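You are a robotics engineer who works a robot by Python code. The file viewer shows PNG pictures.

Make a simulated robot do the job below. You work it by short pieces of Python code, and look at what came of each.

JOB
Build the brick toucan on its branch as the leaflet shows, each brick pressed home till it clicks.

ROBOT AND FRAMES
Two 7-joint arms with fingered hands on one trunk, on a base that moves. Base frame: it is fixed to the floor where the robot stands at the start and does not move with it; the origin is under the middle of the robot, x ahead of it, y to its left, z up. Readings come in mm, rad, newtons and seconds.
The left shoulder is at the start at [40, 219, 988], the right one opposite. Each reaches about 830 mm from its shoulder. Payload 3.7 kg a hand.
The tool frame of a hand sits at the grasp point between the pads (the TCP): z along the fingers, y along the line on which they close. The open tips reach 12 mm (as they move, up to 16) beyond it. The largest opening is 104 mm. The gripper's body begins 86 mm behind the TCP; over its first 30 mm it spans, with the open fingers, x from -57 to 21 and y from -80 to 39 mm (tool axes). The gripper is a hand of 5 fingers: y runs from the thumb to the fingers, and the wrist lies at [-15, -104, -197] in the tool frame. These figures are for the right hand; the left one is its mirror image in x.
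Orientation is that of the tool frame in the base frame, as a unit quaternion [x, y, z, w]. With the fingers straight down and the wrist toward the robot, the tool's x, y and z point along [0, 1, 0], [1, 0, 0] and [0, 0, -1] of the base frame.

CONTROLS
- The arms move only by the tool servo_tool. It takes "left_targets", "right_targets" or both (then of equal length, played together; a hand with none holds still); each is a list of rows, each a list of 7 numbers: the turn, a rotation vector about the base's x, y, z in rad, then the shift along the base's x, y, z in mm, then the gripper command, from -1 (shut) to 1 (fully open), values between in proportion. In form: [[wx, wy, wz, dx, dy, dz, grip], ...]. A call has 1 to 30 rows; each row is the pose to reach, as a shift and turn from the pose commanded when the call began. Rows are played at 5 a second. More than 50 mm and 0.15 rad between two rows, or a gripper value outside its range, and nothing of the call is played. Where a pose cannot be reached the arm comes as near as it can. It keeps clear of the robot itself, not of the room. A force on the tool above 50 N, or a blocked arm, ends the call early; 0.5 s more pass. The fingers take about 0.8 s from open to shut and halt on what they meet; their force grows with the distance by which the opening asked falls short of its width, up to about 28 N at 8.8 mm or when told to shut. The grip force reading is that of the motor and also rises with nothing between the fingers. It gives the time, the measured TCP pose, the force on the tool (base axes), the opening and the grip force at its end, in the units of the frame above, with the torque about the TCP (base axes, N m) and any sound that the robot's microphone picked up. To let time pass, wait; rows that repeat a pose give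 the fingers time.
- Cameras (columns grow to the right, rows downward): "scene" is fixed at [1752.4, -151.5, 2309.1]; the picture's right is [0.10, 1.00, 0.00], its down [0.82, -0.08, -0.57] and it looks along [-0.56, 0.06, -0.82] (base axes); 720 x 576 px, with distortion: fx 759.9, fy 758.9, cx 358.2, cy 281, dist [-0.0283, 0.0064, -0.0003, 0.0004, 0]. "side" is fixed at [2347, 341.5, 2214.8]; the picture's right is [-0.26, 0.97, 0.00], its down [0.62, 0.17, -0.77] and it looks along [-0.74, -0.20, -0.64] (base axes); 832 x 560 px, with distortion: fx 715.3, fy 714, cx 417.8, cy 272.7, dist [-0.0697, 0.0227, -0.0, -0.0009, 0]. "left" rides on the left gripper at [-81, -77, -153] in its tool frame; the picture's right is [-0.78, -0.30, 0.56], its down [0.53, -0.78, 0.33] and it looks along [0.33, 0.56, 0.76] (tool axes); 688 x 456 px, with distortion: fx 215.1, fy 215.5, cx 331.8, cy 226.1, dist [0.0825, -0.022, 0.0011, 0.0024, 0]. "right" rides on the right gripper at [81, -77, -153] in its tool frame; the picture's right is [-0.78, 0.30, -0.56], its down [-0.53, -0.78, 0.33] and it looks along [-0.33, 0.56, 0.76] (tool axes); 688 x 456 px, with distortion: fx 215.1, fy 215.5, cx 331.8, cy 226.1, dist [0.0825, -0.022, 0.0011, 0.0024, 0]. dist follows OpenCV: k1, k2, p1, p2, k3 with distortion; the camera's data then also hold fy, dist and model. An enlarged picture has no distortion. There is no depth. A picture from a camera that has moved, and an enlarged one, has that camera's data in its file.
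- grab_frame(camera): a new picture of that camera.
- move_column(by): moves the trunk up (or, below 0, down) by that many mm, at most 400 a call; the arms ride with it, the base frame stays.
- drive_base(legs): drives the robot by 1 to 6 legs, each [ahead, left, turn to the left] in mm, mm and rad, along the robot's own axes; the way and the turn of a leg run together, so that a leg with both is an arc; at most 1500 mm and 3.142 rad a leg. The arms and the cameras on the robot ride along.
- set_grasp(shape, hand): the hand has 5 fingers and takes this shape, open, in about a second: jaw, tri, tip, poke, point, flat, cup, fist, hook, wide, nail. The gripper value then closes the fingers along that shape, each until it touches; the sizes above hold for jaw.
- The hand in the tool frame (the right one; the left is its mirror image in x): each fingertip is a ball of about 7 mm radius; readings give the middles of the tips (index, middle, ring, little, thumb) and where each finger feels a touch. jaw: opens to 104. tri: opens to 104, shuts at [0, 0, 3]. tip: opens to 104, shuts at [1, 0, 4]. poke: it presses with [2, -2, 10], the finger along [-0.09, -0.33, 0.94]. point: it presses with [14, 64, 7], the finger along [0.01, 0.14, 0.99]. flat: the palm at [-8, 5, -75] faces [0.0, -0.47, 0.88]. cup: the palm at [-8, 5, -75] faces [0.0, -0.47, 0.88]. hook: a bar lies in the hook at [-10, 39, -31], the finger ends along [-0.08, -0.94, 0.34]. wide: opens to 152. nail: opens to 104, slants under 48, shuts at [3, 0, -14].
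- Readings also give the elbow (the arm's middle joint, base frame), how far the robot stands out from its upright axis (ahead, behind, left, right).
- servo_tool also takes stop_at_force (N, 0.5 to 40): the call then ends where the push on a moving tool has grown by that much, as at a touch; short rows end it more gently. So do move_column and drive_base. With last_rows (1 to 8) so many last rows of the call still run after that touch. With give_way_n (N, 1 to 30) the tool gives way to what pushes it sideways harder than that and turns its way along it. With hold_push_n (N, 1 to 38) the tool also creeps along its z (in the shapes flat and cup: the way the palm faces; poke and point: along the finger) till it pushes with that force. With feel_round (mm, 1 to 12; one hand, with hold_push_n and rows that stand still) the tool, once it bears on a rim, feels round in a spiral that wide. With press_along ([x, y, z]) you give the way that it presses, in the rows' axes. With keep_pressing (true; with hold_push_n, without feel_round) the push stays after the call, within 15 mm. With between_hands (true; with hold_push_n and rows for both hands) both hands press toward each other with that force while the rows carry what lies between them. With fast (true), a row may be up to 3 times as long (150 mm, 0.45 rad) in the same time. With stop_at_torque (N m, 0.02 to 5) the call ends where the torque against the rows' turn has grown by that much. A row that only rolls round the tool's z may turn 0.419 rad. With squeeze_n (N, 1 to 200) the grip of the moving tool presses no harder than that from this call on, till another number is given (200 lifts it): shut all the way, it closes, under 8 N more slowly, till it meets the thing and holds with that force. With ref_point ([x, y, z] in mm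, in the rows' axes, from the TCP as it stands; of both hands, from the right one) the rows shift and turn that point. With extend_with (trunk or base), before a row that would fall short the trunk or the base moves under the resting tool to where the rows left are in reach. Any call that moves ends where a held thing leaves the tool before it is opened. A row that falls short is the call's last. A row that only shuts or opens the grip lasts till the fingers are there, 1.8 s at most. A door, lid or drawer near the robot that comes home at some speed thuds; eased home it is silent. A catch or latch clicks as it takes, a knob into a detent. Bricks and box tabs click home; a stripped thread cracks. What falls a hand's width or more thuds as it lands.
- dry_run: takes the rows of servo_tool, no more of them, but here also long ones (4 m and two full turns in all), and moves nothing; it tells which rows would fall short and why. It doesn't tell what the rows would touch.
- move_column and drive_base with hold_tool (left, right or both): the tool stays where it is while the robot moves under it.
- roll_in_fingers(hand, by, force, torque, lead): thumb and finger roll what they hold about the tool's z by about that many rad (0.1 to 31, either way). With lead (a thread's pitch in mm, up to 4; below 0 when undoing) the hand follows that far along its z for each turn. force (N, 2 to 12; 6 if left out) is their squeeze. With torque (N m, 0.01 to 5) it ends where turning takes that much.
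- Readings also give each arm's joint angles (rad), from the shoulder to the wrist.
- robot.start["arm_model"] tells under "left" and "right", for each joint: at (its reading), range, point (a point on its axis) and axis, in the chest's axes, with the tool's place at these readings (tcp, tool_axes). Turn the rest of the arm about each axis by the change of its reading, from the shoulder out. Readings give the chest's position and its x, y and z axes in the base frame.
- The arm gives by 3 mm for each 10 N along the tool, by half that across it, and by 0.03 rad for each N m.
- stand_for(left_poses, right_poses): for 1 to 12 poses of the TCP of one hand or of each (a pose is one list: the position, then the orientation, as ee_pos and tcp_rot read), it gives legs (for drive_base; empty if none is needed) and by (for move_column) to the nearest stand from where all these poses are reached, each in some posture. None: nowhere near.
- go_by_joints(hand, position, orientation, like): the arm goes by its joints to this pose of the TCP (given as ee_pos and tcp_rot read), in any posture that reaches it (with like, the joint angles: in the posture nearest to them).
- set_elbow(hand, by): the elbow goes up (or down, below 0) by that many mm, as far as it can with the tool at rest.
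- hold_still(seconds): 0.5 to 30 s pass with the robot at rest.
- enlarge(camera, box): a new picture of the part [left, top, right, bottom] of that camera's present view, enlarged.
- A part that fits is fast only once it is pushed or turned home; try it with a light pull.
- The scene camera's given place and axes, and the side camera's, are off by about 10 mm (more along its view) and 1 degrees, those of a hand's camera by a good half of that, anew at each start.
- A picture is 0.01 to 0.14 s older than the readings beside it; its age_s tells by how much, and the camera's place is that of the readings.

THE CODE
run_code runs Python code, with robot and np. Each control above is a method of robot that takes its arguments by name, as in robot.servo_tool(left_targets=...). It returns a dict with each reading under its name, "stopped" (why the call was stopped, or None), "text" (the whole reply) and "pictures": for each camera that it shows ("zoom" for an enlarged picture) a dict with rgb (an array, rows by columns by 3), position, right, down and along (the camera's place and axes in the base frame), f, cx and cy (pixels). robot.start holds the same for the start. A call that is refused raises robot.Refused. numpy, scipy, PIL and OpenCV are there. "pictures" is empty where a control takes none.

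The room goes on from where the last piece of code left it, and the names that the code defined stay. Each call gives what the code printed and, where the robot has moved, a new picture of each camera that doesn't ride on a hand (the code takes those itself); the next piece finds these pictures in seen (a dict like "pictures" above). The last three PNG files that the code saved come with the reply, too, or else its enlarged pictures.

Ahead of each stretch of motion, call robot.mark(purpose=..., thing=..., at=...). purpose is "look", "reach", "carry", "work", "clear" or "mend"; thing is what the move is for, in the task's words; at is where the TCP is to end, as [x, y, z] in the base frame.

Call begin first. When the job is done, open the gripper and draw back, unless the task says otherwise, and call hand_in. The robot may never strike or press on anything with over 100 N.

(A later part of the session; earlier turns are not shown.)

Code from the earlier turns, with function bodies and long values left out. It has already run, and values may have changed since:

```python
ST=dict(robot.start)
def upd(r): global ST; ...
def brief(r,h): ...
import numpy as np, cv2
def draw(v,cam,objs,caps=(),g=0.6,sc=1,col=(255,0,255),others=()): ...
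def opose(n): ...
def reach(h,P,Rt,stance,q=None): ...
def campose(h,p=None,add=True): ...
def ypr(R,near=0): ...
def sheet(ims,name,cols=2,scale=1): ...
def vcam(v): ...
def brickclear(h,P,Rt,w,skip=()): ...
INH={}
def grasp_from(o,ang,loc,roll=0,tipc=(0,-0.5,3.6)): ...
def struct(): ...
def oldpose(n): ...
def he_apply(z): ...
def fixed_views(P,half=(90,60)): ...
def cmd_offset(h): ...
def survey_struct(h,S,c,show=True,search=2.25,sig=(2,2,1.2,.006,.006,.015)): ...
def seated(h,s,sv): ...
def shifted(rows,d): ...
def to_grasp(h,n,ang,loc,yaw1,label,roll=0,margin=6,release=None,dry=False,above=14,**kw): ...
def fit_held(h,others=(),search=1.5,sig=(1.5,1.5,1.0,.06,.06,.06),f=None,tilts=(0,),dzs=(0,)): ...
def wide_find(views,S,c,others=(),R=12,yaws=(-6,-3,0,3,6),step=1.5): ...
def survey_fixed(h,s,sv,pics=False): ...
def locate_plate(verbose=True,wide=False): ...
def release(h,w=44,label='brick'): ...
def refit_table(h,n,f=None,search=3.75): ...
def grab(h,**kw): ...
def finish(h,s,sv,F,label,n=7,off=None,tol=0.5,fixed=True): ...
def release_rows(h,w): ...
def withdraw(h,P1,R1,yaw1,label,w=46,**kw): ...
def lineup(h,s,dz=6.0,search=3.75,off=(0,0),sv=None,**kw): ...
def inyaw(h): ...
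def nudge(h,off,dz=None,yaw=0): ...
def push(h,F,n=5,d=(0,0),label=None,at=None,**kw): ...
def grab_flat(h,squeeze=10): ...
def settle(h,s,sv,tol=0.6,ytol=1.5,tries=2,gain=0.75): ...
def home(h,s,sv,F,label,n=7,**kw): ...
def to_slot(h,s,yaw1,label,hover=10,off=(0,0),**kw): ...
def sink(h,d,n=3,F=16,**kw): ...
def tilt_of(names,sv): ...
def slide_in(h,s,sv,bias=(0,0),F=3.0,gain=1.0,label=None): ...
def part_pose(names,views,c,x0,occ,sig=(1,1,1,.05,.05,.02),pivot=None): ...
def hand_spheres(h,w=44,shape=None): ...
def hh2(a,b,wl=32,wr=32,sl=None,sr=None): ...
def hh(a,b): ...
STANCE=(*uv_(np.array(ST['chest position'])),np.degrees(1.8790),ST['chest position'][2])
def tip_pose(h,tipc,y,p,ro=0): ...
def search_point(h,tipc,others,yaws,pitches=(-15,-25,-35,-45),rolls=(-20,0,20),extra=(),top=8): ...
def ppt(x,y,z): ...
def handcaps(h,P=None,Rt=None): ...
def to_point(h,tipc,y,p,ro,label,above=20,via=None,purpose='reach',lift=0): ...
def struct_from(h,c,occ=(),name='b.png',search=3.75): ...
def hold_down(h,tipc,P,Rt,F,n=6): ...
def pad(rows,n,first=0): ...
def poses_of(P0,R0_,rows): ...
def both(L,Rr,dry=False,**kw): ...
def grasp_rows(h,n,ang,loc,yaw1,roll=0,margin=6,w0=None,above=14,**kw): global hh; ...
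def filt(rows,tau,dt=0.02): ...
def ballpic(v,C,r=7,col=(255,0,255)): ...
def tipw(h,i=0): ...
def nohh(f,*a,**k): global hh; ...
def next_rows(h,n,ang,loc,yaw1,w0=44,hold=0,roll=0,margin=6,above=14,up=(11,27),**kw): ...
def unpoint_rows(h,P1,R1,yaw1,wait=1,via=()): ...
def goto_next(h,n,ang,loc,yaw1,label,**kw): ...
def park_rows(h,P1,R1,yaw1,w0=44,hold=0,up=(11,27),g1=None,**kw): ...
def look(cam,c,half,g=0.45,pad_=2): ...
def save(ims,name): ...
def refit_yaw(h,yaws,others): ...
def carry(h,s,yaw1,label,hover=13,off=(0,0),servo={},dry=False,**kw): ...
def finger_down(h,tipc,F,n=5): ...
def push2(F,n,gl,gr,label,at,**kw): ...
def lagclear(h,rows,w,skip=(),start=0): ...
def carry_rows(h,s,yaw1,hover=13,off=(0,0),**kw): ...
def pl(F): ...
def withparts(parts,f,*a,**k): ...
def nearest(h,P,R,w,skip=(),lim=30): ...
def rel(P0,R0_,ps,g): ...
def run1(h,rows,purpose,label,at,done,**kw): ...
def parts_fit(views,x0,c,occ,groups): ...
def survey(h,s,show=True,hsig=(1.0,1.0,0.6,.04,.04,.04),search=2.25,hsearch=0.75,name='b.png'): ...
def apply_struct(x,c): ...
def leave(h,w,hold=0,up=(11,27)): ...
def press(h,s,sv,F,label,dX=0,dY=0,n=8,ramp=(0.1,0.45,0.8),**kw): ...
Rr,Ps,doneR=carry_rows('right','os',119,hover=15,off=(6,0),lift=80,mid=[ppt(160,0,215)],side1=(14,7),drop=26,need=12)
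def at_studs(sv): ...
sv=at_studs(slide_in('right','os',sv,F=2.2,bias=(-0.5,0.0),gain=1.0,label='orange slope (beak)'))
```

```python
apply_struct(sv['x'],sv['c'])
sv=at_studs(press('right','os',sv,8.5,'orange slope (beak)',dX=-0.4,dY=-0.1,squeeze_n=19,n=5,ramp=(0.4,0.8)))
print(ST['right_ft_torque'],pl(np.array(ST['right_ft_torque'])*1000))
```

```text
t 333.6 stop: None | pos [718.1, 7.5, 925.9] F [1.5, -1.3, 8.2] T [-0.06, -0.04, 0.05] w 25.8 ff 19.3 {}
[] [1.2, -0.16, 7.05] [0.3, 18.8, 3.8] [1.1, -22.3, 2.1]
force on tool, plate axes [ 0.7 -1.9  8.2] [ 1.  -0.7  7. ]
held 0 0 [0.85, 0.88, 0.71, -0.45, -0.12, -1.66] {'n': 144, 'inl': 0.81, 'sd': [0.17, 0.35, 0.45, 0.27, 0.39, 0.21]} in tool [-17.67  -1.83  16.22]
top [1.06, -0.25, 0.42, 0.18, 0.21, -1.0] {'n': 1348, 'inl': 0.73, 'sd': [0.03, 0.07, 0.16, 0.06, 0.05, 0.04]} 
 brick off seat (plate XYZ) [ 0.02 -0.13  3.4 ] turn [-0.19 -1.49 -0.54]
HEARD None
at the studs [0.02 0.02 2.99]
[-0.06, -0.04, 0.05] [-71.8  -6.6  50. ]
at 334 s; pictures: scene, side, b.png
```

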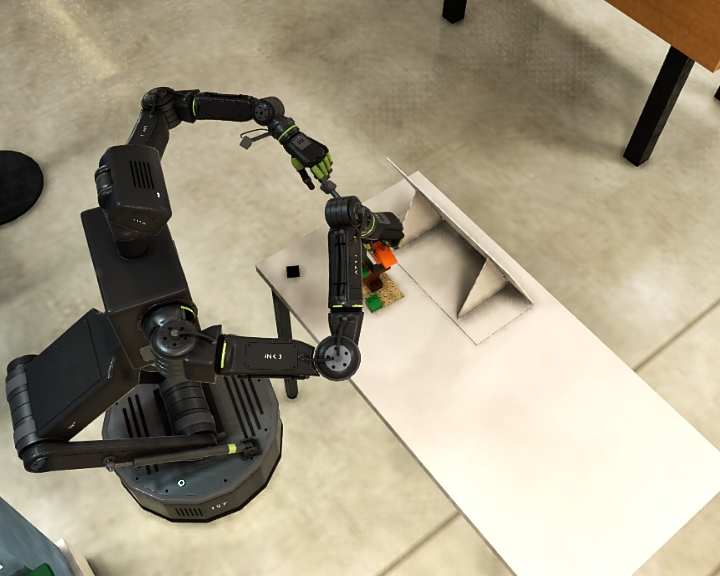

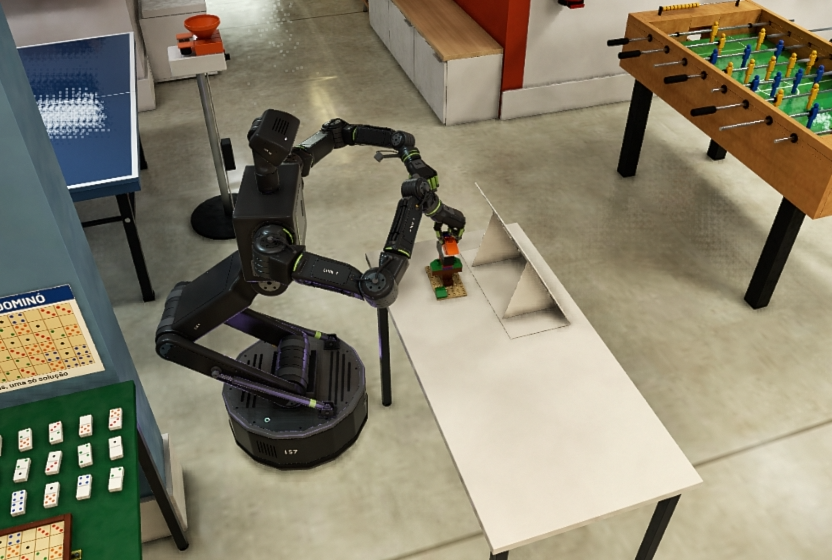

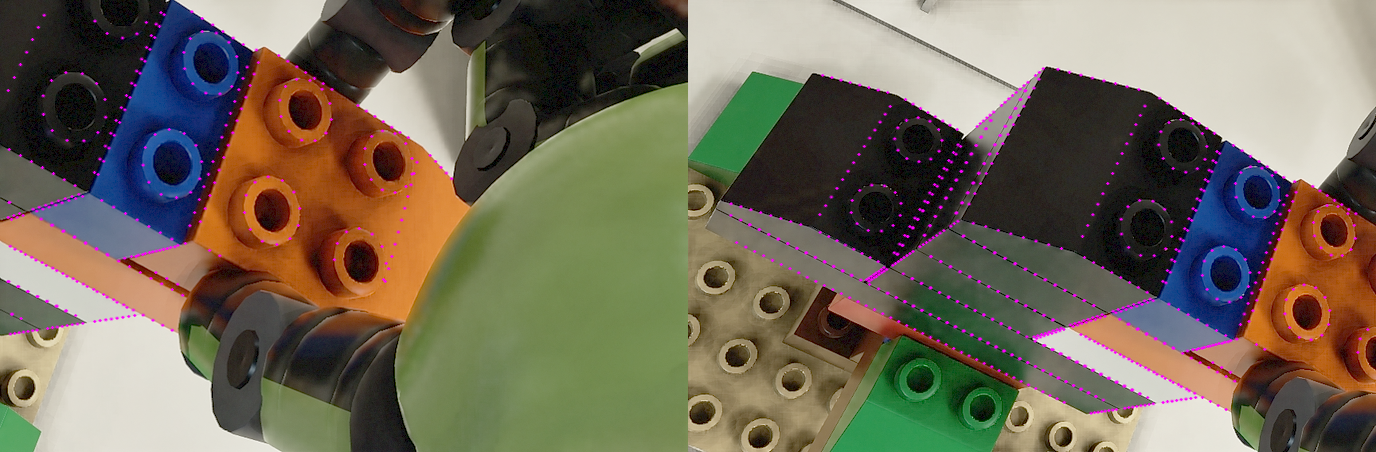

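```python
apply_struct(sv['x'],sv['c'])
sv=at_studs(press('right','os',sv,16,'orange slope (beak)',dX=-1.1,dY=-0.5,squeeze_n=19,n=7,ramp=(0.6,0.9)))
```

```text
t 335.2 stop: None | pos [718.7, 7.6, 921.7] F [4.5, 0.8, 15.0] T [0.0, 0.0, 0.06] w 25.9 ff 18.9 {'heard': 'click'}
['heard: click'] [2.84, 0.76, 14.1] [0.3, 18.8, 3.8] [-0.4, -22.0, 1.8]
force on tool, plate axes [ 4.4 -1.4 15. ] [ 2.9 -0.6 14.1]
held 0 0 [0.46, 0.47, 0.32, -0.43, 1.05, 0.17] {'n': 145, 'inl': 0.74, 'sd': [0.18, 0.35, 0.46, 0.27, 0.42, 0.22]} in tool [-18.05  -1.54  16.26]
top [-0.04, 0.36, 0.28, 0.25, 0.28, 0.04] {'n': 1349, 'inl': 0.7, 'sd': [0.03, 0.07, 0.16, 0.06, 0.05, 0.04]} 
 brick off seat (plate XYZ) [ 0.43  0.04 -0.3 ] turn [-0.1  -0.41 -0.4 ]
HEARD click
at the studs [ 0.43  0.15 -0.42]
at 335 s; pictures: scene, side, b.png
```

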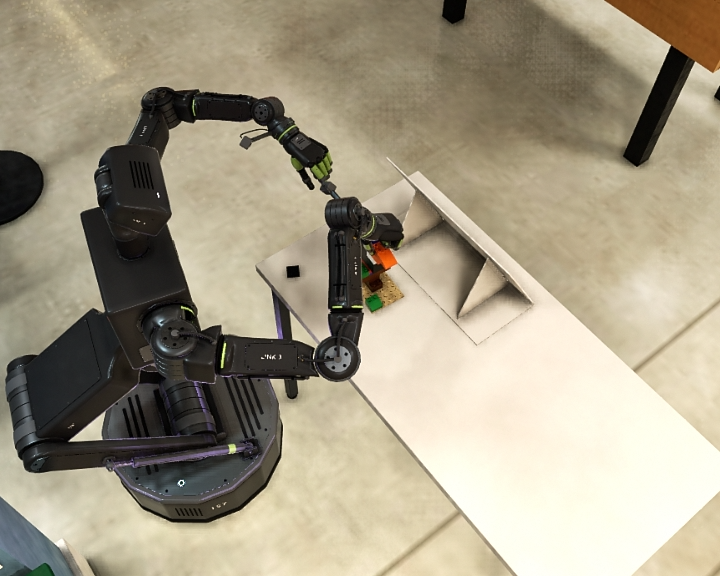

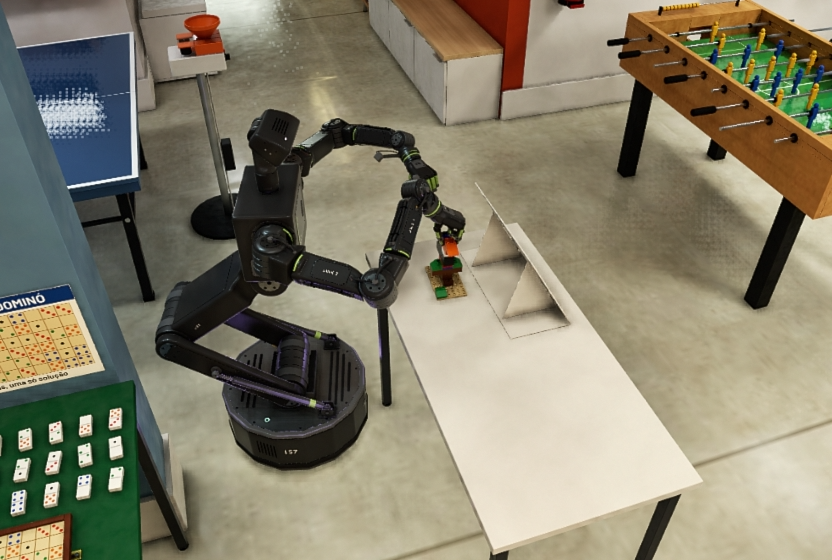

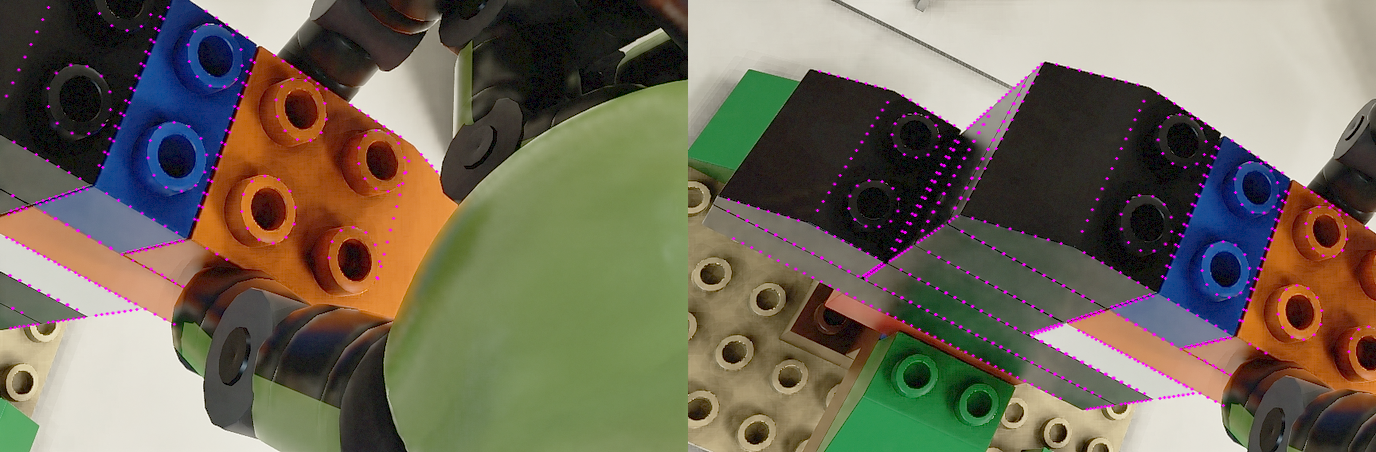

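```python
seated('right','os',sv); FV=locate_plate(); print('cmd offset, plate axes',pl(cmd_offset('right').mean(0)))
for ang,y in((0,93),(90,183)):
    P,R=grasp_from(opose('kp'),ang,(0,0,7.2),0); q,e,mg=reach('right',P,R,STANCE); print(ang,ypr(R,y),round(e,1),mg.min().round(2),mg.argmin()+1,round(brickclear('right',P,R,44,('kp',))),round(hh(campose('left'),(P,R))))
UNL=(2.0,0.3)
Rr,PgR,doneR=next_rows('right','kp',90,(0,0,7.2),183,w0=47,up=(12,30),lift=18,need=12,margin=5.5,above=12,side0=(10,-30),mid=[ppt(-70,-150,200)],drop=50,d1=30)
c=lagclear('right',Rr,46,('kp',),40); print(np.array(Rr)[:5,3:])
print([int(hh(campose('left'),p)) for p in poses_of(*campose('right'),Rr)],robot.dry_run(right_targets=Rr)['text'].split('\n')[0])
```

```text
plate [-0.68, 0.05, -0.36, 0.07, 0.13, 0.27] {'n': 3756, 'inl': 0.65, 'sd': [0.09, 0.04, 0.1, 0.02, 0.03, 0.04]} -> [692.13  -7.26] 27.73
cmd offset, plate axes [-1.5 -0.4 -9.7]
0 [92.66  0.    0.  ] 0.1 0.36 6 71 94
90 [182.66   0.     0.  ] 0.0 0.46 4 82 112
kp yaw 182.7 finger room 81.6
plan rows 12 extra 0 clear [22, 23, 34, 55, 81, 91, 91, 94, 76, 94, 90, 85] leaf 93 other hand 999
right lagged [5, 5, 8, 11, 14, 18, 19, 21, 29, 40, 54, 69, 83, 86, 86, 85, 88, 94, 90, 89, 90, 91, 89, 88, 87, 86, 85] leaf 90
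[[ 1.3   0.96  6.59 -1.  ]
 [ 1.63  1.2   9.42 -0.1 ]
 [ 1.63  1.2  10.42 -0.1 ]
 [ 1.63  1.2  21.42 -0.1 ]
 [ 1.63  1.2  39.42 -0.1 ]]
[181, 183, 184, 191, 202, 214, 198, 177, 161, 149, 138, 128, 115, 105, 99, 100, 104] every row is in reach
at 335 s; pictures: scene, side, 1784_zoom.png, 1785_zoom.png
```

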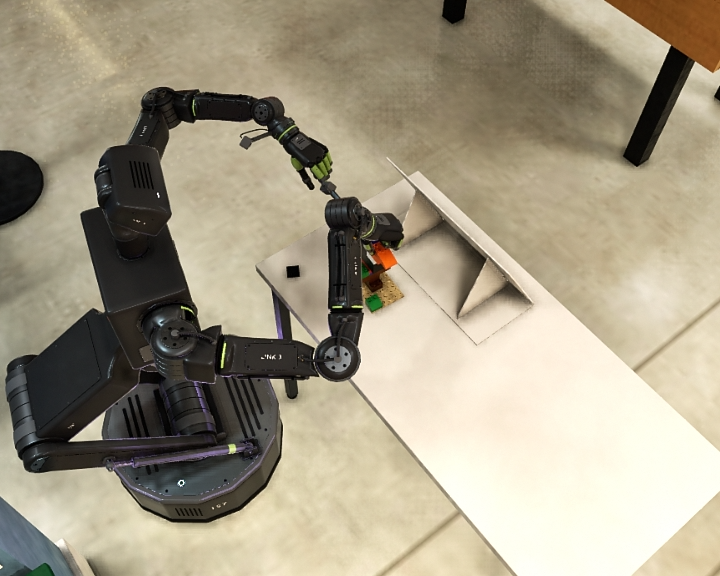

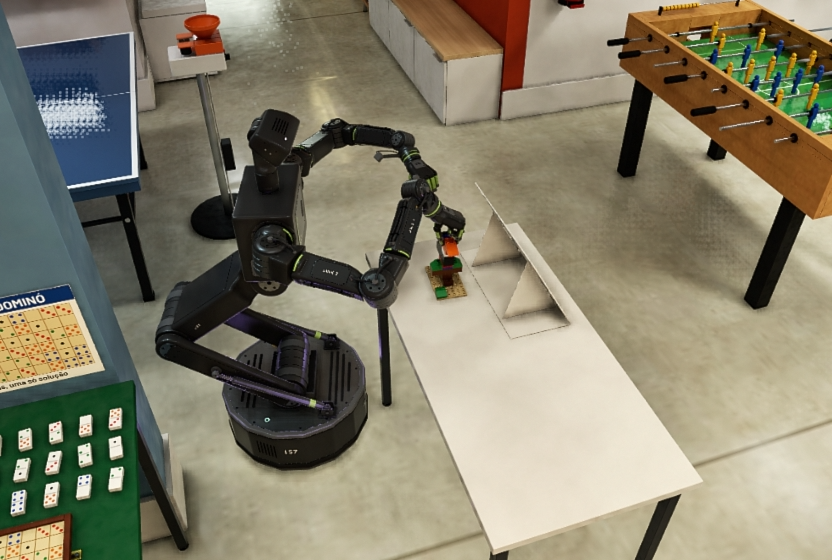

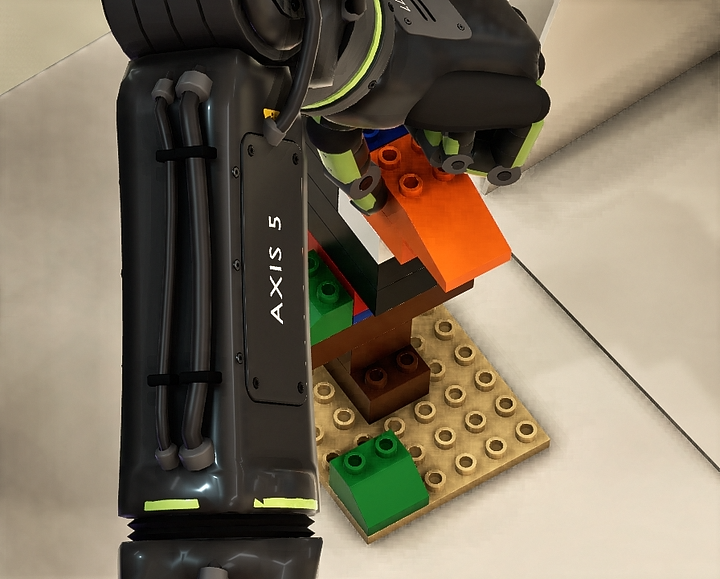

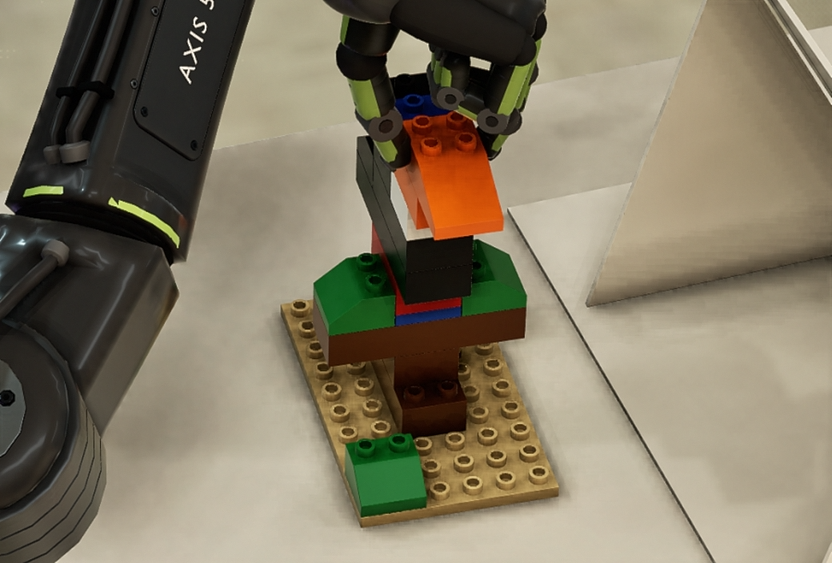

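```python
UNL=(1.7,0.3)
Rr,PgR,doneR=next_rows('right','kp',0,(0,0,7.2),93,w0=47,up=(12,30),lift=18,need=12,margin=5.5,above=12,side0=(10,-30),mid=[ppt(-70,-140,205)],drop=50,d1=30)
c=lagclear('right',Rr,46,('kp',),40); assert min(c[5:])>11
r=run1('right',Rr,'reach','black 2x2 plate',PgR,doneR); print(r.get('heard'),r['right_joint angles'])
FV=locate_plate()
sheet([draw(v,vcam(v),struct(),v['caps'])[:563] for v in FV],'a.png')
```

```text
kp yaw 92.7 finger room 71.6
plan rows 10 extra 0 clear [23, 24, 38, 62, 82, 91, 83, 89, 79, 73] leaf 94 other hand 999
right lagged [5, 5, 8, 11, 15, 18, 19, 23, 33, 46, 58, 69, 80, 86, 87, 89, 93, 85, 80, 77, 76, 74, 74, 73] leaf 90
other hand 72
t 338.6 stop: None | pos [644.9, -199.4, 763.0] F [0.7, 0.3, 0.0] T [-0.01, -0.01, 0.04] w 43.5 ff 0.0 {}
None [1.775, 0.03, -1.822, 2.042, 1.157, -1.676, 2.283]
plate [0.07, 0.02, -0.24, 0.03, 0.09, -0.01] {'n': 4777, 'inl': 0.67, 'sd': [0.08, 0.03, 0.09, 0.02, 0.02, 0.03]} -> [692.21  -7.24] 27.72
at 339 s; pictures: scene, side, a.png
```

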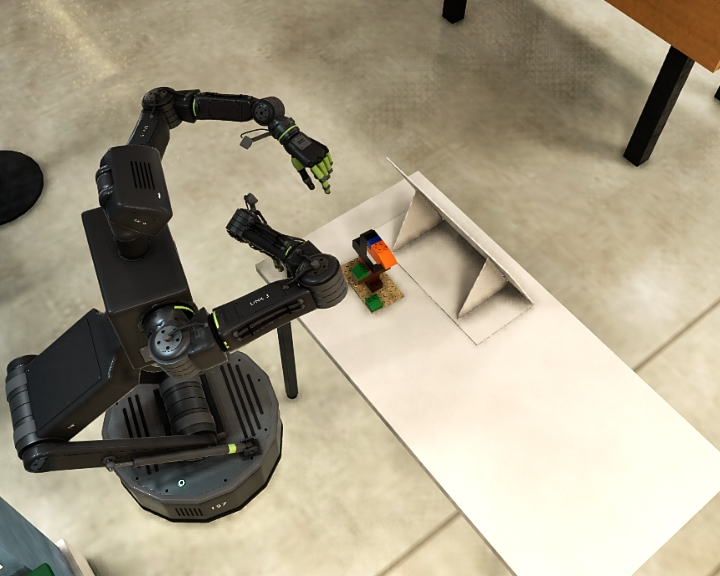

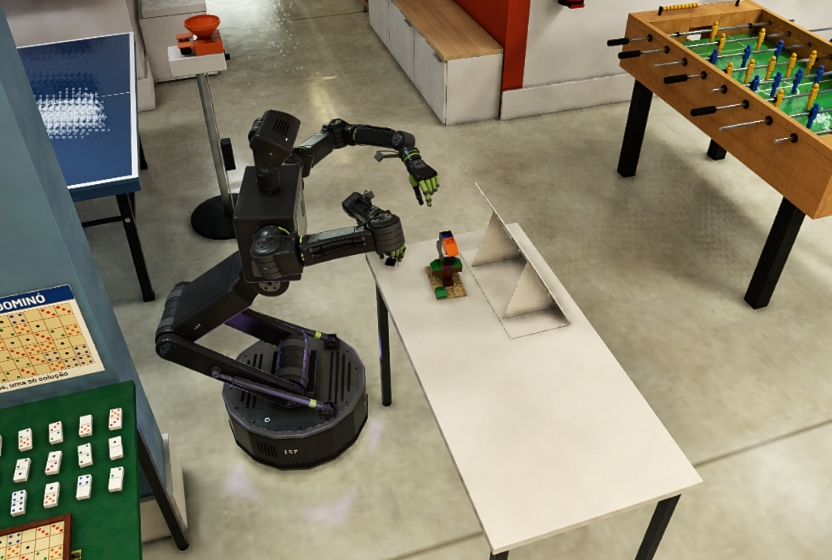

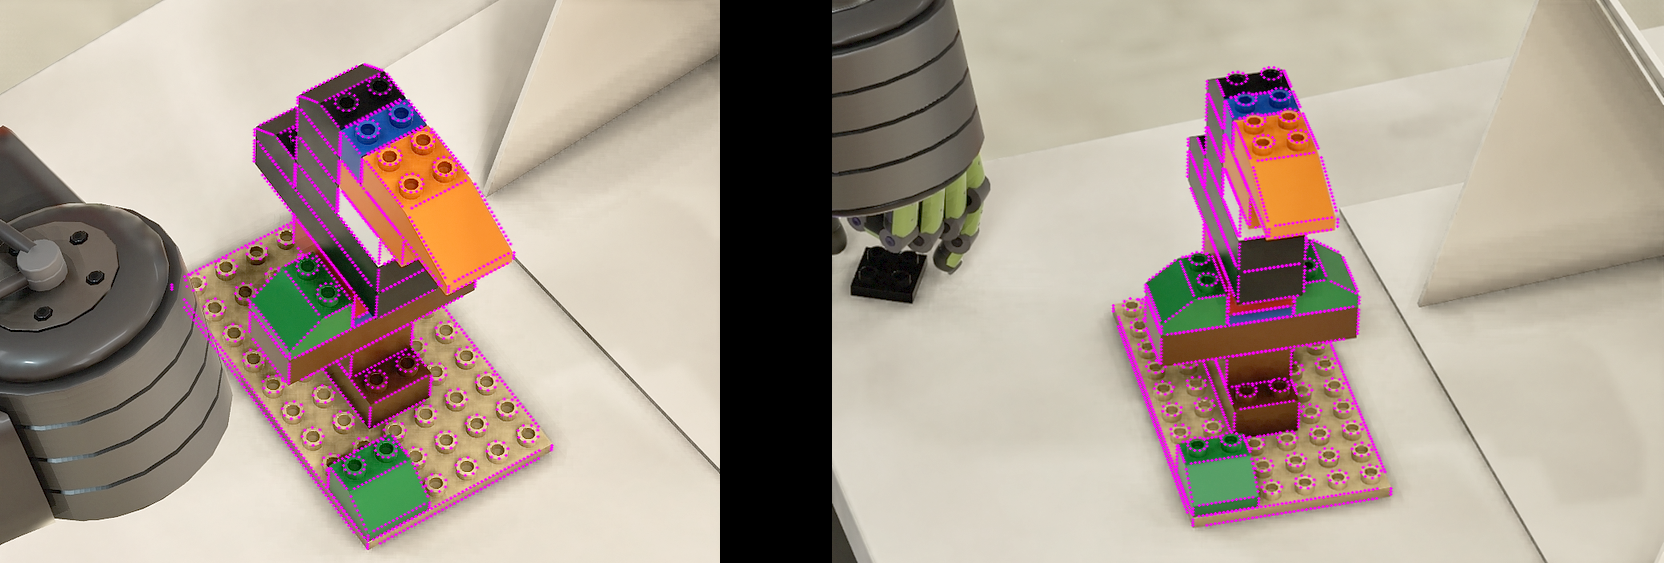

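```python
import inspect
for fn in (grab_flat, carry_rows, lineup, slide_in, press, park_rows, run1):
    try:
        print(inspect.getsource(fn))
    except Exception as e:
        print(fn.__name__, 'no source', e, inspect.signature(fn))
print(brief() if callable(brief) else '')
```

```text
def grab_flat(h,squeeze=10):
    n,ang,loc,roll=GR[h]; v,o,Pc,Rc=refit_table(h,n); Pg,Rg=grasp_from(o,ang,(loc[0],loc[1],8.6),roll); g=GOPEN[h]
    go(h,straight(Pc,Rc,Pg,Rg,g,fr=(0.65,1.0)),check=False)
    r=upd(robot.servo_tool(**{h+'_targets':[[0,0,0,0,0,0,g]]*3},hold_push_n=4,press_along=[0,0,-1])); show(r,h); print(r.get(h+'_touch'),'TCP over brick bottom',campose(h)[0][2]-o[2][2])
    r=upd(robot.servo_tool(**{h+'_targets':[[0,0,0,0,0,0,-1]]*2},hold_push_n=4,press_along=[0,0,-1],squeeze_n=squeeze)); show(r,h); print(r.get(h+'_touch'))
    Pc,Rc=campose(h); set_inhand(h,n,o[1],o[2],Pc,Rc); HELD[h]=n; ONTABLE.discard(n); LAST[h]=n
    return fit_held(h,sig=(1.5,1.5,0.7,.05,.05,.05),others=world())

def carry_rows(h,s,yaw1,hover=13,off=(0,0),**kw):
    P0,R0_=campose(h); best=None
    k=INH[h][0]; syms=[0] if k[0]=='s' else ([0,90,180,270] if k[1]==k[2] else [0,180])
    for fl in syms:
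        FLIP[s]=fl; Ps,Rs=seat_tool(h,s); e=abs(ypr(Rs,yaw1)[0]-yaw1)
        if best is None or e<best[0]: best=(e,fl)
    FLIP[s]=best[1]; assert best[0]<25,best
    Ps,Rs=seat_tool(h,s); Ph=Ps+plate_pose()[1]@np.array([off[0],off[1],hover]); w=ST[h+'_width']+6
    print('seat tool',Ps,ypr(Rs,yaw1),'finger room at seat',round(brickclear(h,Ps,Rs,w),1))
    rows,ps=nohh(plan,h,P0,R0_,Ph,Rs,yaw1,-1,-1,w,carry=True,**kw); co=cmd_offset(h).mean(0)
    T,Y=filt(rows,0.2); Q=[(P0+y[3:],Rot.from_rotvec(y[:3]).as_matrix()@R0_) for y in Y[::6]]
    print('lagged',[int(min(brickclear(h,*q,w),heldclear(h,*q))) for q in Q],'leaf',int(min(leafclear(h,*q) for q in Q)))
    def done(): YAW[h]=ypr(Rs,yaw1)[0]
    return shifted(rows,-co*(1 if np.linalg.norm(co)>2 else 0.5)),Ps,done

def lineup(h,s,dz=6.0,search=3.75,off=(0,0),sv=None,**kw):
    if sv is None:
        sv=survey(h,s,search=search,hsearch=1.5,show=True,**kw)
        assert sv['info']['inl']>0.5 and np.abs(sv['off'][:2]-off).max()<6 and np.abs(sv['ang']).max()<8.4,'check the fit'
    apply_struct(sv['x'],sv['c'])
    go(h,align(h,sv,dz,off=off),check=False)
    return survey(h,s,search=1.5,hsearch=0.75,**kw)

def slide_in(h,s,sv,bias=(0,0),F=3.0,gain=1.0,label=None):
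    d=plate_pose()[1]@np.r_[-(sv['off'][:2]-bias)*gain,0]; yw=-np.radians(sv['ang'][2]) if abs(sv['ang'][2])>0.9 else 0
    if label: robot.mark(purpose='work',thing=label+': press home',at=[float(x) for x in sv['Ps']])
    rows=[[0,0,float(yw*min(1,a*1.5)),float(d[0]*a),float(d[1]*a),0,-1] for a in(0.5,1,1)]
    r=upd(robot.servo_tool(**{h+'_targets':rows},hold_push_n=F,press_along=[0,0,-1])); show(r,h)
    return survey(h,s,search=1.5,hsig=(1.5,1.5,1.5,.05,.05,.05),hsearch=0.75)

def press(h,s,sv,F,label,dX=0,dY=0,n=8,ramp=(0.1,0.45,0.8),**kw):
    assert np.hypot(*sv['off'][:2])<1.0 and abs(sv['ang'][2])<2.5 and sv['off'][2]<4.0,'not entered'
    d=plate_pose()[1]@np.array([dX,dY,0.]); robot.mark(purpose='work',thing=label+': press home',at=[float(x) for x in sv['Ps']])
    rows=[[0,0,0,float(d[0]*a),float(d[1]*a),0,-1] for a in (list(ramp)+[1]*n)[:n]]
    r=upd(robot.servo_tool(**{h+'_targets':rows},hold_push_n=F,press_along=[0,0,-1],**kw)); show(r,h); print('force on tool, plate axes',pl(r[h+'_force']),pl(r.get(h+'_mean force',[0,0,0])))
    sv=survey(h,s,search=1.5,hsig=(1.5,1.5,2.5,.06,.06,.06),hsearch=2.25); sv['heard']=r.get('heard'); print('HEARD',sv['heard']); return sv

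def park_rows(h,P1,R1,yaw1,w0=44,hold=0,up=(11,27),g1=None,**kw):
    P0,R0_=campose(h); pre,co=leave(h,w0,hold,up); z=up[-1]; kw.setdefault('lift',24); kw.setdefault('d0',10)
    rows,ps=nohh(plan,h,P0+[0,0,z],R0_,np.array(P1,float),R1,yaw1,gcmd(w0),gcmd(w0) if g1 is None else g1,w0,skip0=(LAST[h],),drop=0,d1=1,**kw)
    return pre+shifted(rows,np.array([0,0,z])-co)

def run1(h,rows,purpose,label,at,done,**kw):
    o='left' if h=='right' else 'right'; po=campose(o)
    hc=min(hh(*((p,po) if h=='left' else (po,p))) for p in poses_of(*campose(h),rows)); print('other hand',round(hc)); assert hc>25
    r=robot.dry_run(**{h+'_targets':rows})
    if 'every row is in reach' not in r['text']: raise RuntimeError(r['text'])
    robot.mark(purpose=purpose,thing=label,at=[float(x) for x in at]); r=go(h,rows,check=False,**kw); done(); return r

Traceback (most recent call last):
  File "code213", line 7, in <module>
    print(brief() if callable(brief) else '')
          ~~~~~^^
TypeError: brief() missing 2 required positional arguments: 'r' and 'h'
at 339 s; pictures: none, as the robot has not moved
```

```python
robot.mark(purpose='reach',thing='black 2x2 plate',at=[644.9,-199.4,750.0])
out=grab_flat('right')
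print(out if not isinstance(out,dict) else {k:out[k] for k in out if k!='img'})
print(INH['right'])
```

```text
818.55]), np.float64(10.666666666666666)), (array([ 683.25, -172.29,  820.56]), np.float64(10.833333333333334)), (array([ 683.13, -169.3 ,  822.58]), np.float64(11.0)), (array([ 644.15, -188.71,  842.52]), np.float64(21.0)), (array([ 644.3 , -192.09,  844.37]), np.float64(21.375)), (array([ 644.44, -195.48,  846.23]), np.float64(21.75)), (array([ 644.59, -198.86,  848.09]), np.float64(22.125)), (array([ 644.73, -202.24,  849.95]), np.float64(22.5)), (array([ 644.88, -205.62,  851.81]), np.float64(22.875)), (array([ 645.02, -209.  ,  853.67]), np.float64(23.25)), (array([ 645.16, -212.38,  855.53]), np.float64(23.625)), (array([ 645.31, -215.76,  857.39]), np.float64(24.0)), (array([ 645.31, -215.76,  857.39]), np.float64(24.0)), (array([ 645.47, -219.65,  857.92]), np.float64(24.333333333333332)), (array([ 645.63, -223.54,  858.46]), np.float64(24.666666666666668)), (array([ 645.79, -227.43,  859.  ]), np.float64(25.0)), (array([ 645.95, -231.31,  859.53]), np.float64(25.333333333333332)), (array([ 646.11, -235.2 ,  860.07]), np.float64(25.666666666666668)), (array([ 646.27, -239.09,  860.61]), np.float64(26.0)), (array([ 646.44, -242.98,  861.14]), np.float64(26.333333333333332)), (array([ 646.6 , -246.87,  861.68]), np.float64(26.666666666666668)), (array([ 646.76, -250.75,  862.22]), np.float64(27.0)), (array([ 665.14, -187.85,  842.45]), np.float64(21.0)), (array([ 665.28, -191.23,  844.31]), np.float64(21.375)), (array([ 665.42, -194.61,  846.17]), np.float64(21.75)), (array([ 665.57, -198.  ,  848.03]), np.float64(22.125)), (array([ 665.71, -201.38,  849.89]), np.float64(22.5)), (array([ 665.86, -204.76,  851.74]), np.float64(22.875)), (array([ 666.  , -208.14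,  853.6 ]), np.float64(23.25)), (array([ 666.15, -211.52,  855.46]), np.float64(23.625)), (array([ 666.29, -214.9 ,  857.32]), np.float64(24.0)), (array([ 666.29, -214.9 ,  857.32]), np.float64(24.0)), (array([ 666.45, -218.79,  857.86]), np.float64(24.333333333333332)), (array([ 666.61, -222.68,  858.39]), np.float64(24.666666666666668)), (array([ 666.77, -226.57,  858.93]), np.float64(25.0)), (array([ 666.93, -230.45,  859.47]), np.float64(25.333333333333332)), (array([ 667.1 , -234.34,  860.  ]), np.float64(25.666666666666668)), (array([ 667.26, -238.23,  860.54]), np.float64(26.0)), (array([ 667.42, -242.12,  861.08]), np.float64(26.333333333333332)), (array([ 667.58, -246.01,  861.61]), np.float64(26.666666666666668)), (array([ 667.74, -249.89,  862.15]), np.float64(27.0)), (array([ 686.12, -186.99,  842.39]), np.float64(21.0)), (array([ 686.26, -190.37,  844.25]), np.float64(21.375)), (array([ 686.41, -193.75,  846.1 ]), np.float64(21.75)), (array([ 686.55, -197.14,  847.96]), np.float64(22.125)), (array([ 686.7 , -200.52,  849.82]), np.float64(22.5)), (array([ 686.84, -203.9 ,  851.68]), np.float64(22.875)), (array([ 686.98, -207.28,  853.54]), np.float64(23.25)), (array([ 687.13, -210.66,  855.4 ]), np.float64(23.625)), (array([ 687.27, -214.04,  857.26]), np.float64(24.0)), (array([ 687.27, -214.04,  857.26]), np.float64(24.0)), (array([ 687.43, -217.93,  857.79]), np.float64(24.333333333333332)), (array([ 687.59, -221.82,  858.33]), np.float64(24.666666666666668)), (array([ 687.76, -225.7 ,  858.87]), np.float64(25.0)), (array([ 687.92, -229.59,  859.4 ]), np.float64(25.333333333333332)), (array([ 688.08, -233.48,  859.94]), np.float64(25.666666666666668)), (array([ 688.24, -237.37,  860.48]), np.float64(26.0)), (array([ 688.4 , -241.26,  861.01]), np.float64(26.333333333333332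)), (array([ 688.56, -245.15,  861.55]), np.float64(26.666666666666668)), (array([ 688.72, -249.03,  862.09]), np.float64(27.0)), (array([ 639.17, -239.73,  837.09]), 21.5)], ('G', 3.0, 0.7): array([[[151.37, 145.77, 130.82],
        [151.58, 145.97, 131.02],
        [152.19, 146.53, 131.6 ],
        ...,
        [ 14.03,  13.85,  13.45],
        [ 14.12,  13.82,  13.48],
        [ 14.15,  13.81,  13.49]],

       [[151.45, 145.85, 130.89],
        [151.66, 146.05, 131.09],
        [152.26, 146.61, 131.67],
        ...,
        [ 14.03,  13.85,  13.43],
        [ 14.11,  13.81,  13.46],
        [ 14.14,  13.8 ,  13.47]],

       [[151.66, 146.06, 131.09],
        [151.87, 146.26, 131.29],
        [152.45, 146.81, 131.85],
        ...,
        [ 14.04,  13.85,  13.4 ],
        [ 14.11,  13.8 ,  13.43],
        [ 14.13,  13.79,  13.44]],

       ...,

       [[146.98, 144.4 , 129.6 ],
        [147.02, 144.45, 129.63],
        [147.15, 144.59, 129.7 ],
        ...,
        [ 86.68, 103.2 ,  57.02],
        [ 86.71, 103.3 ,  57.1 ],
        [ 86.72, 103.33,  57.13]],

       [[147.42, 144.89, 130.01],
        [147.46, 144.94, 130.04],
        [147.58, 145.07, 130.1 ],
        ...,
        [ 86.75, 103.27,  57.14],
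        [ 86.79, 103.37,  57.23],
        [ 86.8 , 103.4 ,  57.26]],

       [[147.58, 145.06, 130.17],
        [147.62, 145.11, 130.19],
        [147.73, 145.24, 130.25],
        ...,
        [ 86.78, 103.29,  57.18],
        [ 86.82, 103.39,  57.28],
        [ 86.83, 103.43,  57.31]]], shape=(452, 688, 3), dtype=float32), ('T', 3.0): array([[[ 0.  ,  0.  ,  0.  ],
        [ 0.15,  0.  ,  0.  ],
        [ 0.52,  0.  ,  0.  ],
        ...,
        [ 0.  ,  0.  ,  0.  ],
        [ 0.  ,  0.  ,  0.  ],
        [ 0.  ,  0.  ,  0.  ]],

       [[ 0.  ,  0.  ,  0.02],
        [ 0.15,  0.05,  0.02],
        [ 0.51,  0.09,  0.02],
        ...,
        [ 0.  , -0.  ,  0.  ],
        [ 0.  , -0.  ,  0.  ],
        [ 0.  ,  0.  ,  0.  ]],

       [[ 0.  ,  0.  ,  0.06],
        [ 0.15,  0.09,  0.06],
        [ 0.49,  0.16,  0.05],
        ...,
        [ 0.  , -0.  ,  0.  ],
        [ 0.  , -0.  ,  0.  ],
        [ 0.  ,  0.  ,  0.  ]],

       ...,

       [[ 0.  ,  0.  ,  0.29],
        [ 0.01,  0.04,  0.28],
        [ 0.02,  0.07,  0.27],
        ...,
        [ 0.01,  0.01,  0.01],
        [ 0.  ,  0.  ,  0.01],
        [ 0.  ,  0.  ,  0.01]],

       [[ 0.  ,  0.  ,  0.09],
        [ 0.01,  0.02,  0.09],
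        [ 0.02,  0.04,  0.09],
        ...,
        [ 0.01,  0.01,  0.  ],
        [ 0.  ,  0.  ,  0.  ],
        [ 0.  ,  0.  ,  0.  ]],

       [[ 0.  ,  0.  ,  0.  ],
        [ 0.01,  0.  ,  0.  ],
        [ 0.02,  0.  ,  0.  ],
        ...,
        [ 0.01,  0.  ,  0.  ],
        [ 0.  ,  0.  ,  0.  ],
        [ 0.  ,  0.  ,  0.  ]]], shape=(452, 688, 3), dtype=float32), ('G', 1.0, 0.7): array([[[146.24, 141.22, 126.36],
        [147.4 , 142.17, 127.3 ],
        [149.59, 143.96, 129.01],
        ...,
        [ 14.14,  14.8 ,  14.05],
        [ 14.5 ,  14.06,  13.91],
        [ 14.66,  13.64,  13.69]],

       [[146.73, 141.71, 126.83],
        [147.93, 142.7 , 127.77],
        [150.15, 144.56, 129.54],
        ...,
        [ 13.99,  14.08,  13.82],
        [ 14.39,  13.5 ,  13.75],
        [ 14.53,  13.19,  13.53]],

       [[147.83, 142.7 , 127.75],
        [148.95, 143.66, 128.61],
        [151.05, 145.48, 130.35],
        ...,
        [ 14.18,  13.21,  13.55],
        [ 14.8 ,  13.18,  13.94],
        [ 15.03,  13.17,  13.92]],

       ...,

       [[146.94, 144.43, 129.8 ],
        [147.48, 144.87, 130.  ],
        [148.4 , 145.74, 130.42],
        ...,
        [ 86.59, 103.36,  56.97],
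        [ 86.39, 103.5 ,  57.16],
        [ 86.24, 103.47,  57.18]],

       [[148.81, 146.72, 132.2 ],
        [149.06, 146.77, 132.07],
        [149.69, 147.15, 132.12],
        ...,
        [ 87.58, 103.95,  58.14],
        [ 87.68, 104.46,  58.78],
        [ 87.66, 104.63,  59.  ]],

       [[149.57, 147.62, 133.21],
        [149.6 , 147.43, 132.89],
        [150.01, 147.49, 132.69],
        ...,
        [ 88.13, 104.32,  58.86],
        [ 88.43, 105.  ,  59.76],
        [ 88.52, 105.27,  60.1 ]]], shape=(452, 688, 3), dtype=float32)}, (('p', 2, 2), array([[-0.05, -1.  , -0.01],
       [ 1.  , -0.05, -0.01],
       [ 0.01, -0.01,  1.  ]]), array([ 647.74, -199.89,  739.92])))
(('p', 2, 2), array([[ 0.01,  1.  ,  0.01],
       [ 1.  , -0.01, -0.  ],
       [-0.  ,  0.01, -1.  ]]), array([ 0.56,  0.19, 12.53]))
at 341 s; pictures: scene, side, 1847_zoom.png, 1854_zoom.png
```

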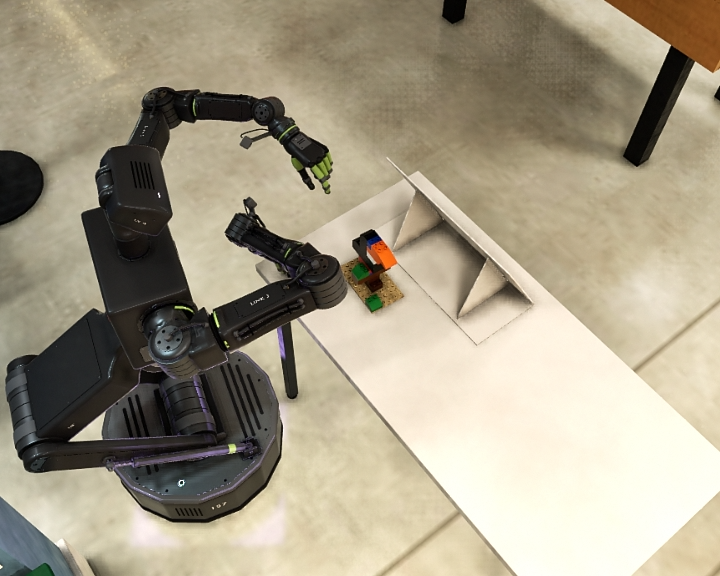

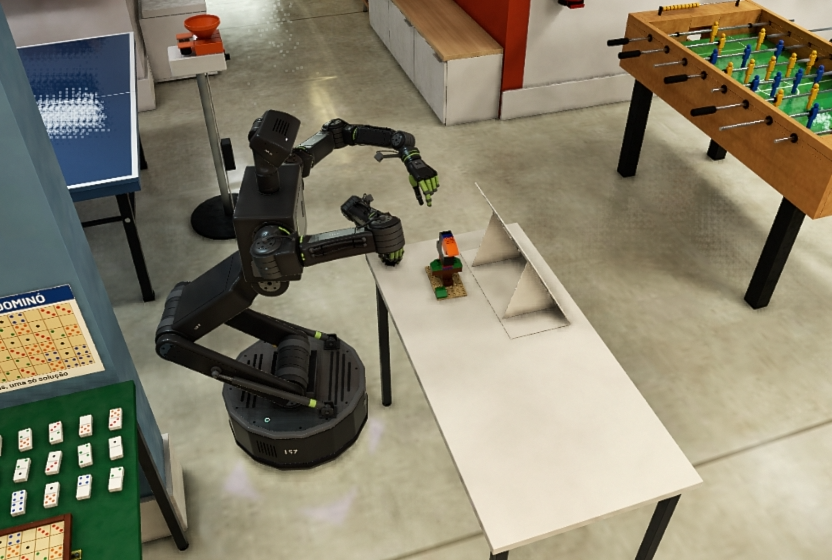

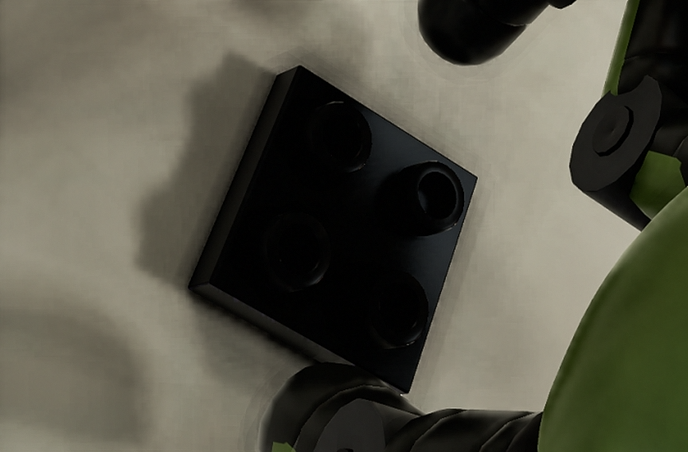

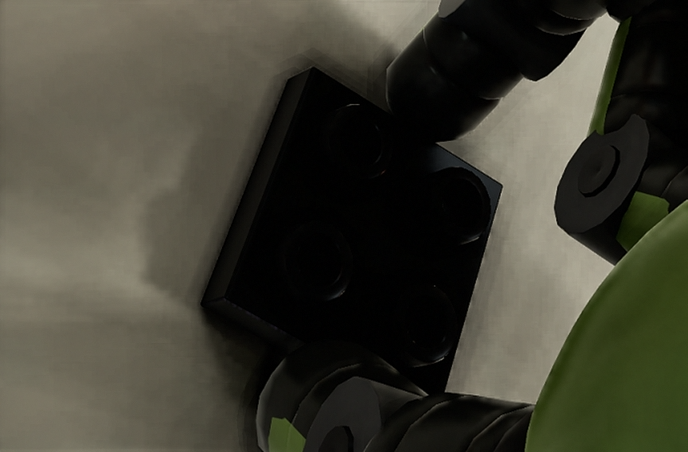

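```python
print({k:(np.round(ST[k],2) if not isinstance(ST[k],(str,dict,type(None))) else ST[k]) for k in ST if k.startswith('right') and k not in('right_pictures',) and 'touch' not in k and 'tips' not in k})
print(ST.get('right_touch'))
print(campose('right'))
Rr,Ps,doneR=carry_rows('right','kp',119,hover=13,lift=80,mid=[ppt(-70,-125,235)],drop=34,need=14)
print(len(Rr)); print(np.round(np.array(Rr),2))
print(robot.dry_run(right_targets=Rr)['text'])
```

```text
{'right_ee_pos': array([ 645.5, -199.9,  753. ]), 'right_tcp_rot': array([-0.02,  1.  ,  0.  , -0.  ]), 'right_force': array([-0.4,  1.9,  4.6]), 'right_ft_torque': array([ 0.13,  0.07, -0.01]), 'right_width': np.float64(30.0), 'right_finger_force': np.float64(0.0), 'right_shape': 'tip', 'right_joint angles': array([ 1.75,  0.02, -1.85,  2.05,  1.12, -1.68,  2.32]), 'right_elbow': array([ 886.3, -131.5, 1043.3]), 'right_mean force': array([-0.17,  1.35,  5.02]), "right joints allow a turn about the tool's z of": array([ 0.87, -1.57]), 'right_still pressing with': np.int64(6)}
[[2.2, 25.7, 12.8], None, None, None, None]
(array([ 648.35, -200.12,  752.45]), array([[-1.  , -0.04, -0.  ],
       [-0.04,  1.  ,  0.  ],
       [ 0.  ,  0.  , -1.  ]]))
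seat tool [692.88  -7.08 937.86] [117.32   0.1    0.5 ] finger room at seat 2.8
plan rows 11 extra 0 clear [84, 98, 99, 97, 90, 73, 52, 40, 36, 21, 9] leaf 91 other hand 999
lagged [75, 76, 79, 84, 90, 99, 97, 96, 94, 91, 83, 73, 59, 46, 38, 35, 32, 27, 21, 15, 12, 10, 9, 9] leaf 87
11
[[ -0.     0.     0.     0.95   1.16  25.61  -1.  ]
 [ -0.     0.     0.03   2.14   2.64  63.13  -1.  ]
 [ -0.     0.     0.08   8.75  10.83 103.79  -1.  ]
 [ -0.     0.     0.14  18.22  22.58 143.04  -1.  ]
 [ -0.     0.     0.21  28.73  38.65 180.32  -1.  ]
 [ -0.     0.     0.28  37.41  66.24 210.43  -1.  ]
 [ -0.01   0.     0.34  42.33 104.35 226.6   -1.  ]
 [ -0.01   0.     0.39  43.97 145.97 230.25  -1.  ]
 [ -0.01   0.     0.43  45.05 180.38 227.92  -1.  ]
 [ -0.01   0.     0.44  45.48 194.2  212.65  -1.  ]
 [ -0.01   0.     0.44  45.48 194.2  200.15  -1.  ]]
every row is in reach
right fingertips at the last pose, as now bent (base frame): [[683.0, 12.0, 946.0], [703.0, -6.0, 998.0], [719.0, -1.0, 1006.0], [729.0, 3.0, 1012.0], [703.0, -26.0, 947.0]]
at 341 s; pictures: scene, side
```

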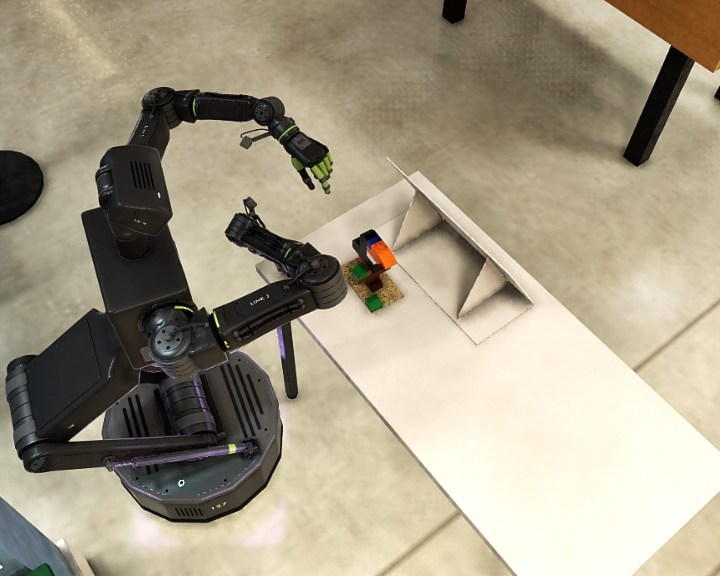

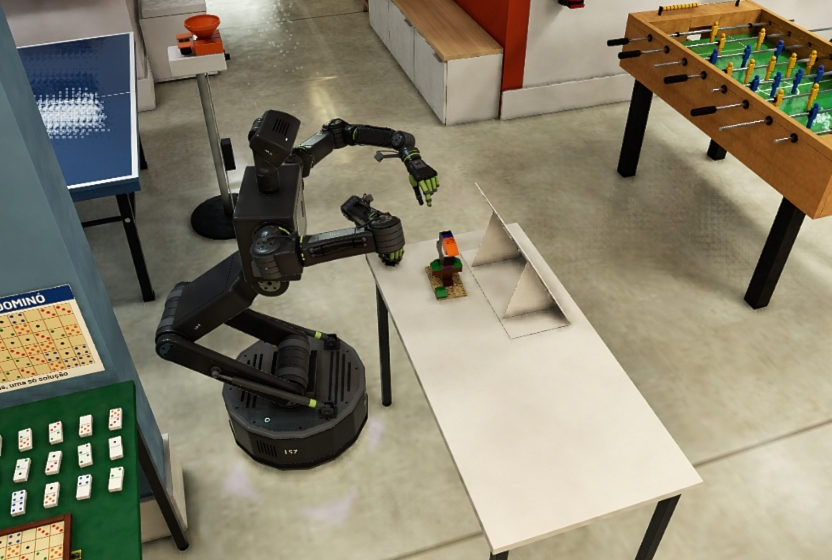

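```python
r=robot.hold_still(seconds=0.5); print(r['text'][:2500]); upd(r)
c=campose('right')[0]
a=look('right',c+np.array([0,0,-9]),30); b=look('left',c+np.array([0,0,-6]),35)
save([a,b],'c.png')
```

```text
clock: 341.6
left_ee_pos: [503.1, -122.2, 894.6]
left_tcp_rot: [0.395, 0.886, 0.221, 0.097]
left_force: [0.2, -0.2, -0.3]
left_mean force: [-0.13, 0.03, 0.22]
left_ft_torque: [-0.02, -0.01, -0.01]
left_width: 45.4
left_finger_force: 0.0
left_shape: tip
left_fingertips: [[0.1, 31.3, 3.7], [10.0, -3.3, -48.1], [24.6, -7.7, -55.3], [36.1, -8.2, -62.3], [0.6, -30.9, 2.6]]
left_joint angles: [1.304, 1.143, -1.138, 1.878, 2.1, -0.778, -0.635]
left_elbow: [263.0, -505.6, 959.3]
right_ee_pos: [646.6, -200.9, 752.7]
right_tcp_rot: [-0.021, 1.0, 0.001, -0.001]
right_force: [-0.9, 1.0, 4.0]
right_mean force: [0.22, 0.79, 4.23]
right_ft_torque: [0.08, 0.0, -0.01]
right_width: 29.8
right_finger_force: 4.7
right_shape: tip
right_fingertips: [[-0.3, 20.4, 2.8], [-8.1, -2.8, -49.7], [-24.9, -7.4, -58.3], [-35.9, -8.5, -64.4], [-0.6, -20.0, 1.6]]
right_touch: [[0.4, 17.2, 5.9], -, -, -, [-0.1, -14.4, 6.3]]
right_joint angles: [1.752, 0.021, -1.848, 2.051, 1.122, -1.679, 2.321]
right_elbow: [887.6, -133.7, 1041.4]
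trunk travel left (down, up): [-228.0, 243.0]
robot x, y, heading: [800.2, -533.7, 1.88]
stands out: [531.0, 427.0, 575.0, 277.0]
chest position: [797.4, -532.9, 990.7]
chest axes: [[-0.3033, 0.9529, -0.0012], [-0.9529, -0.3033, -0.0017], [-0.002, 0.0006, 1.0]]
at 342 s; pictures: scene, side, c.png
```

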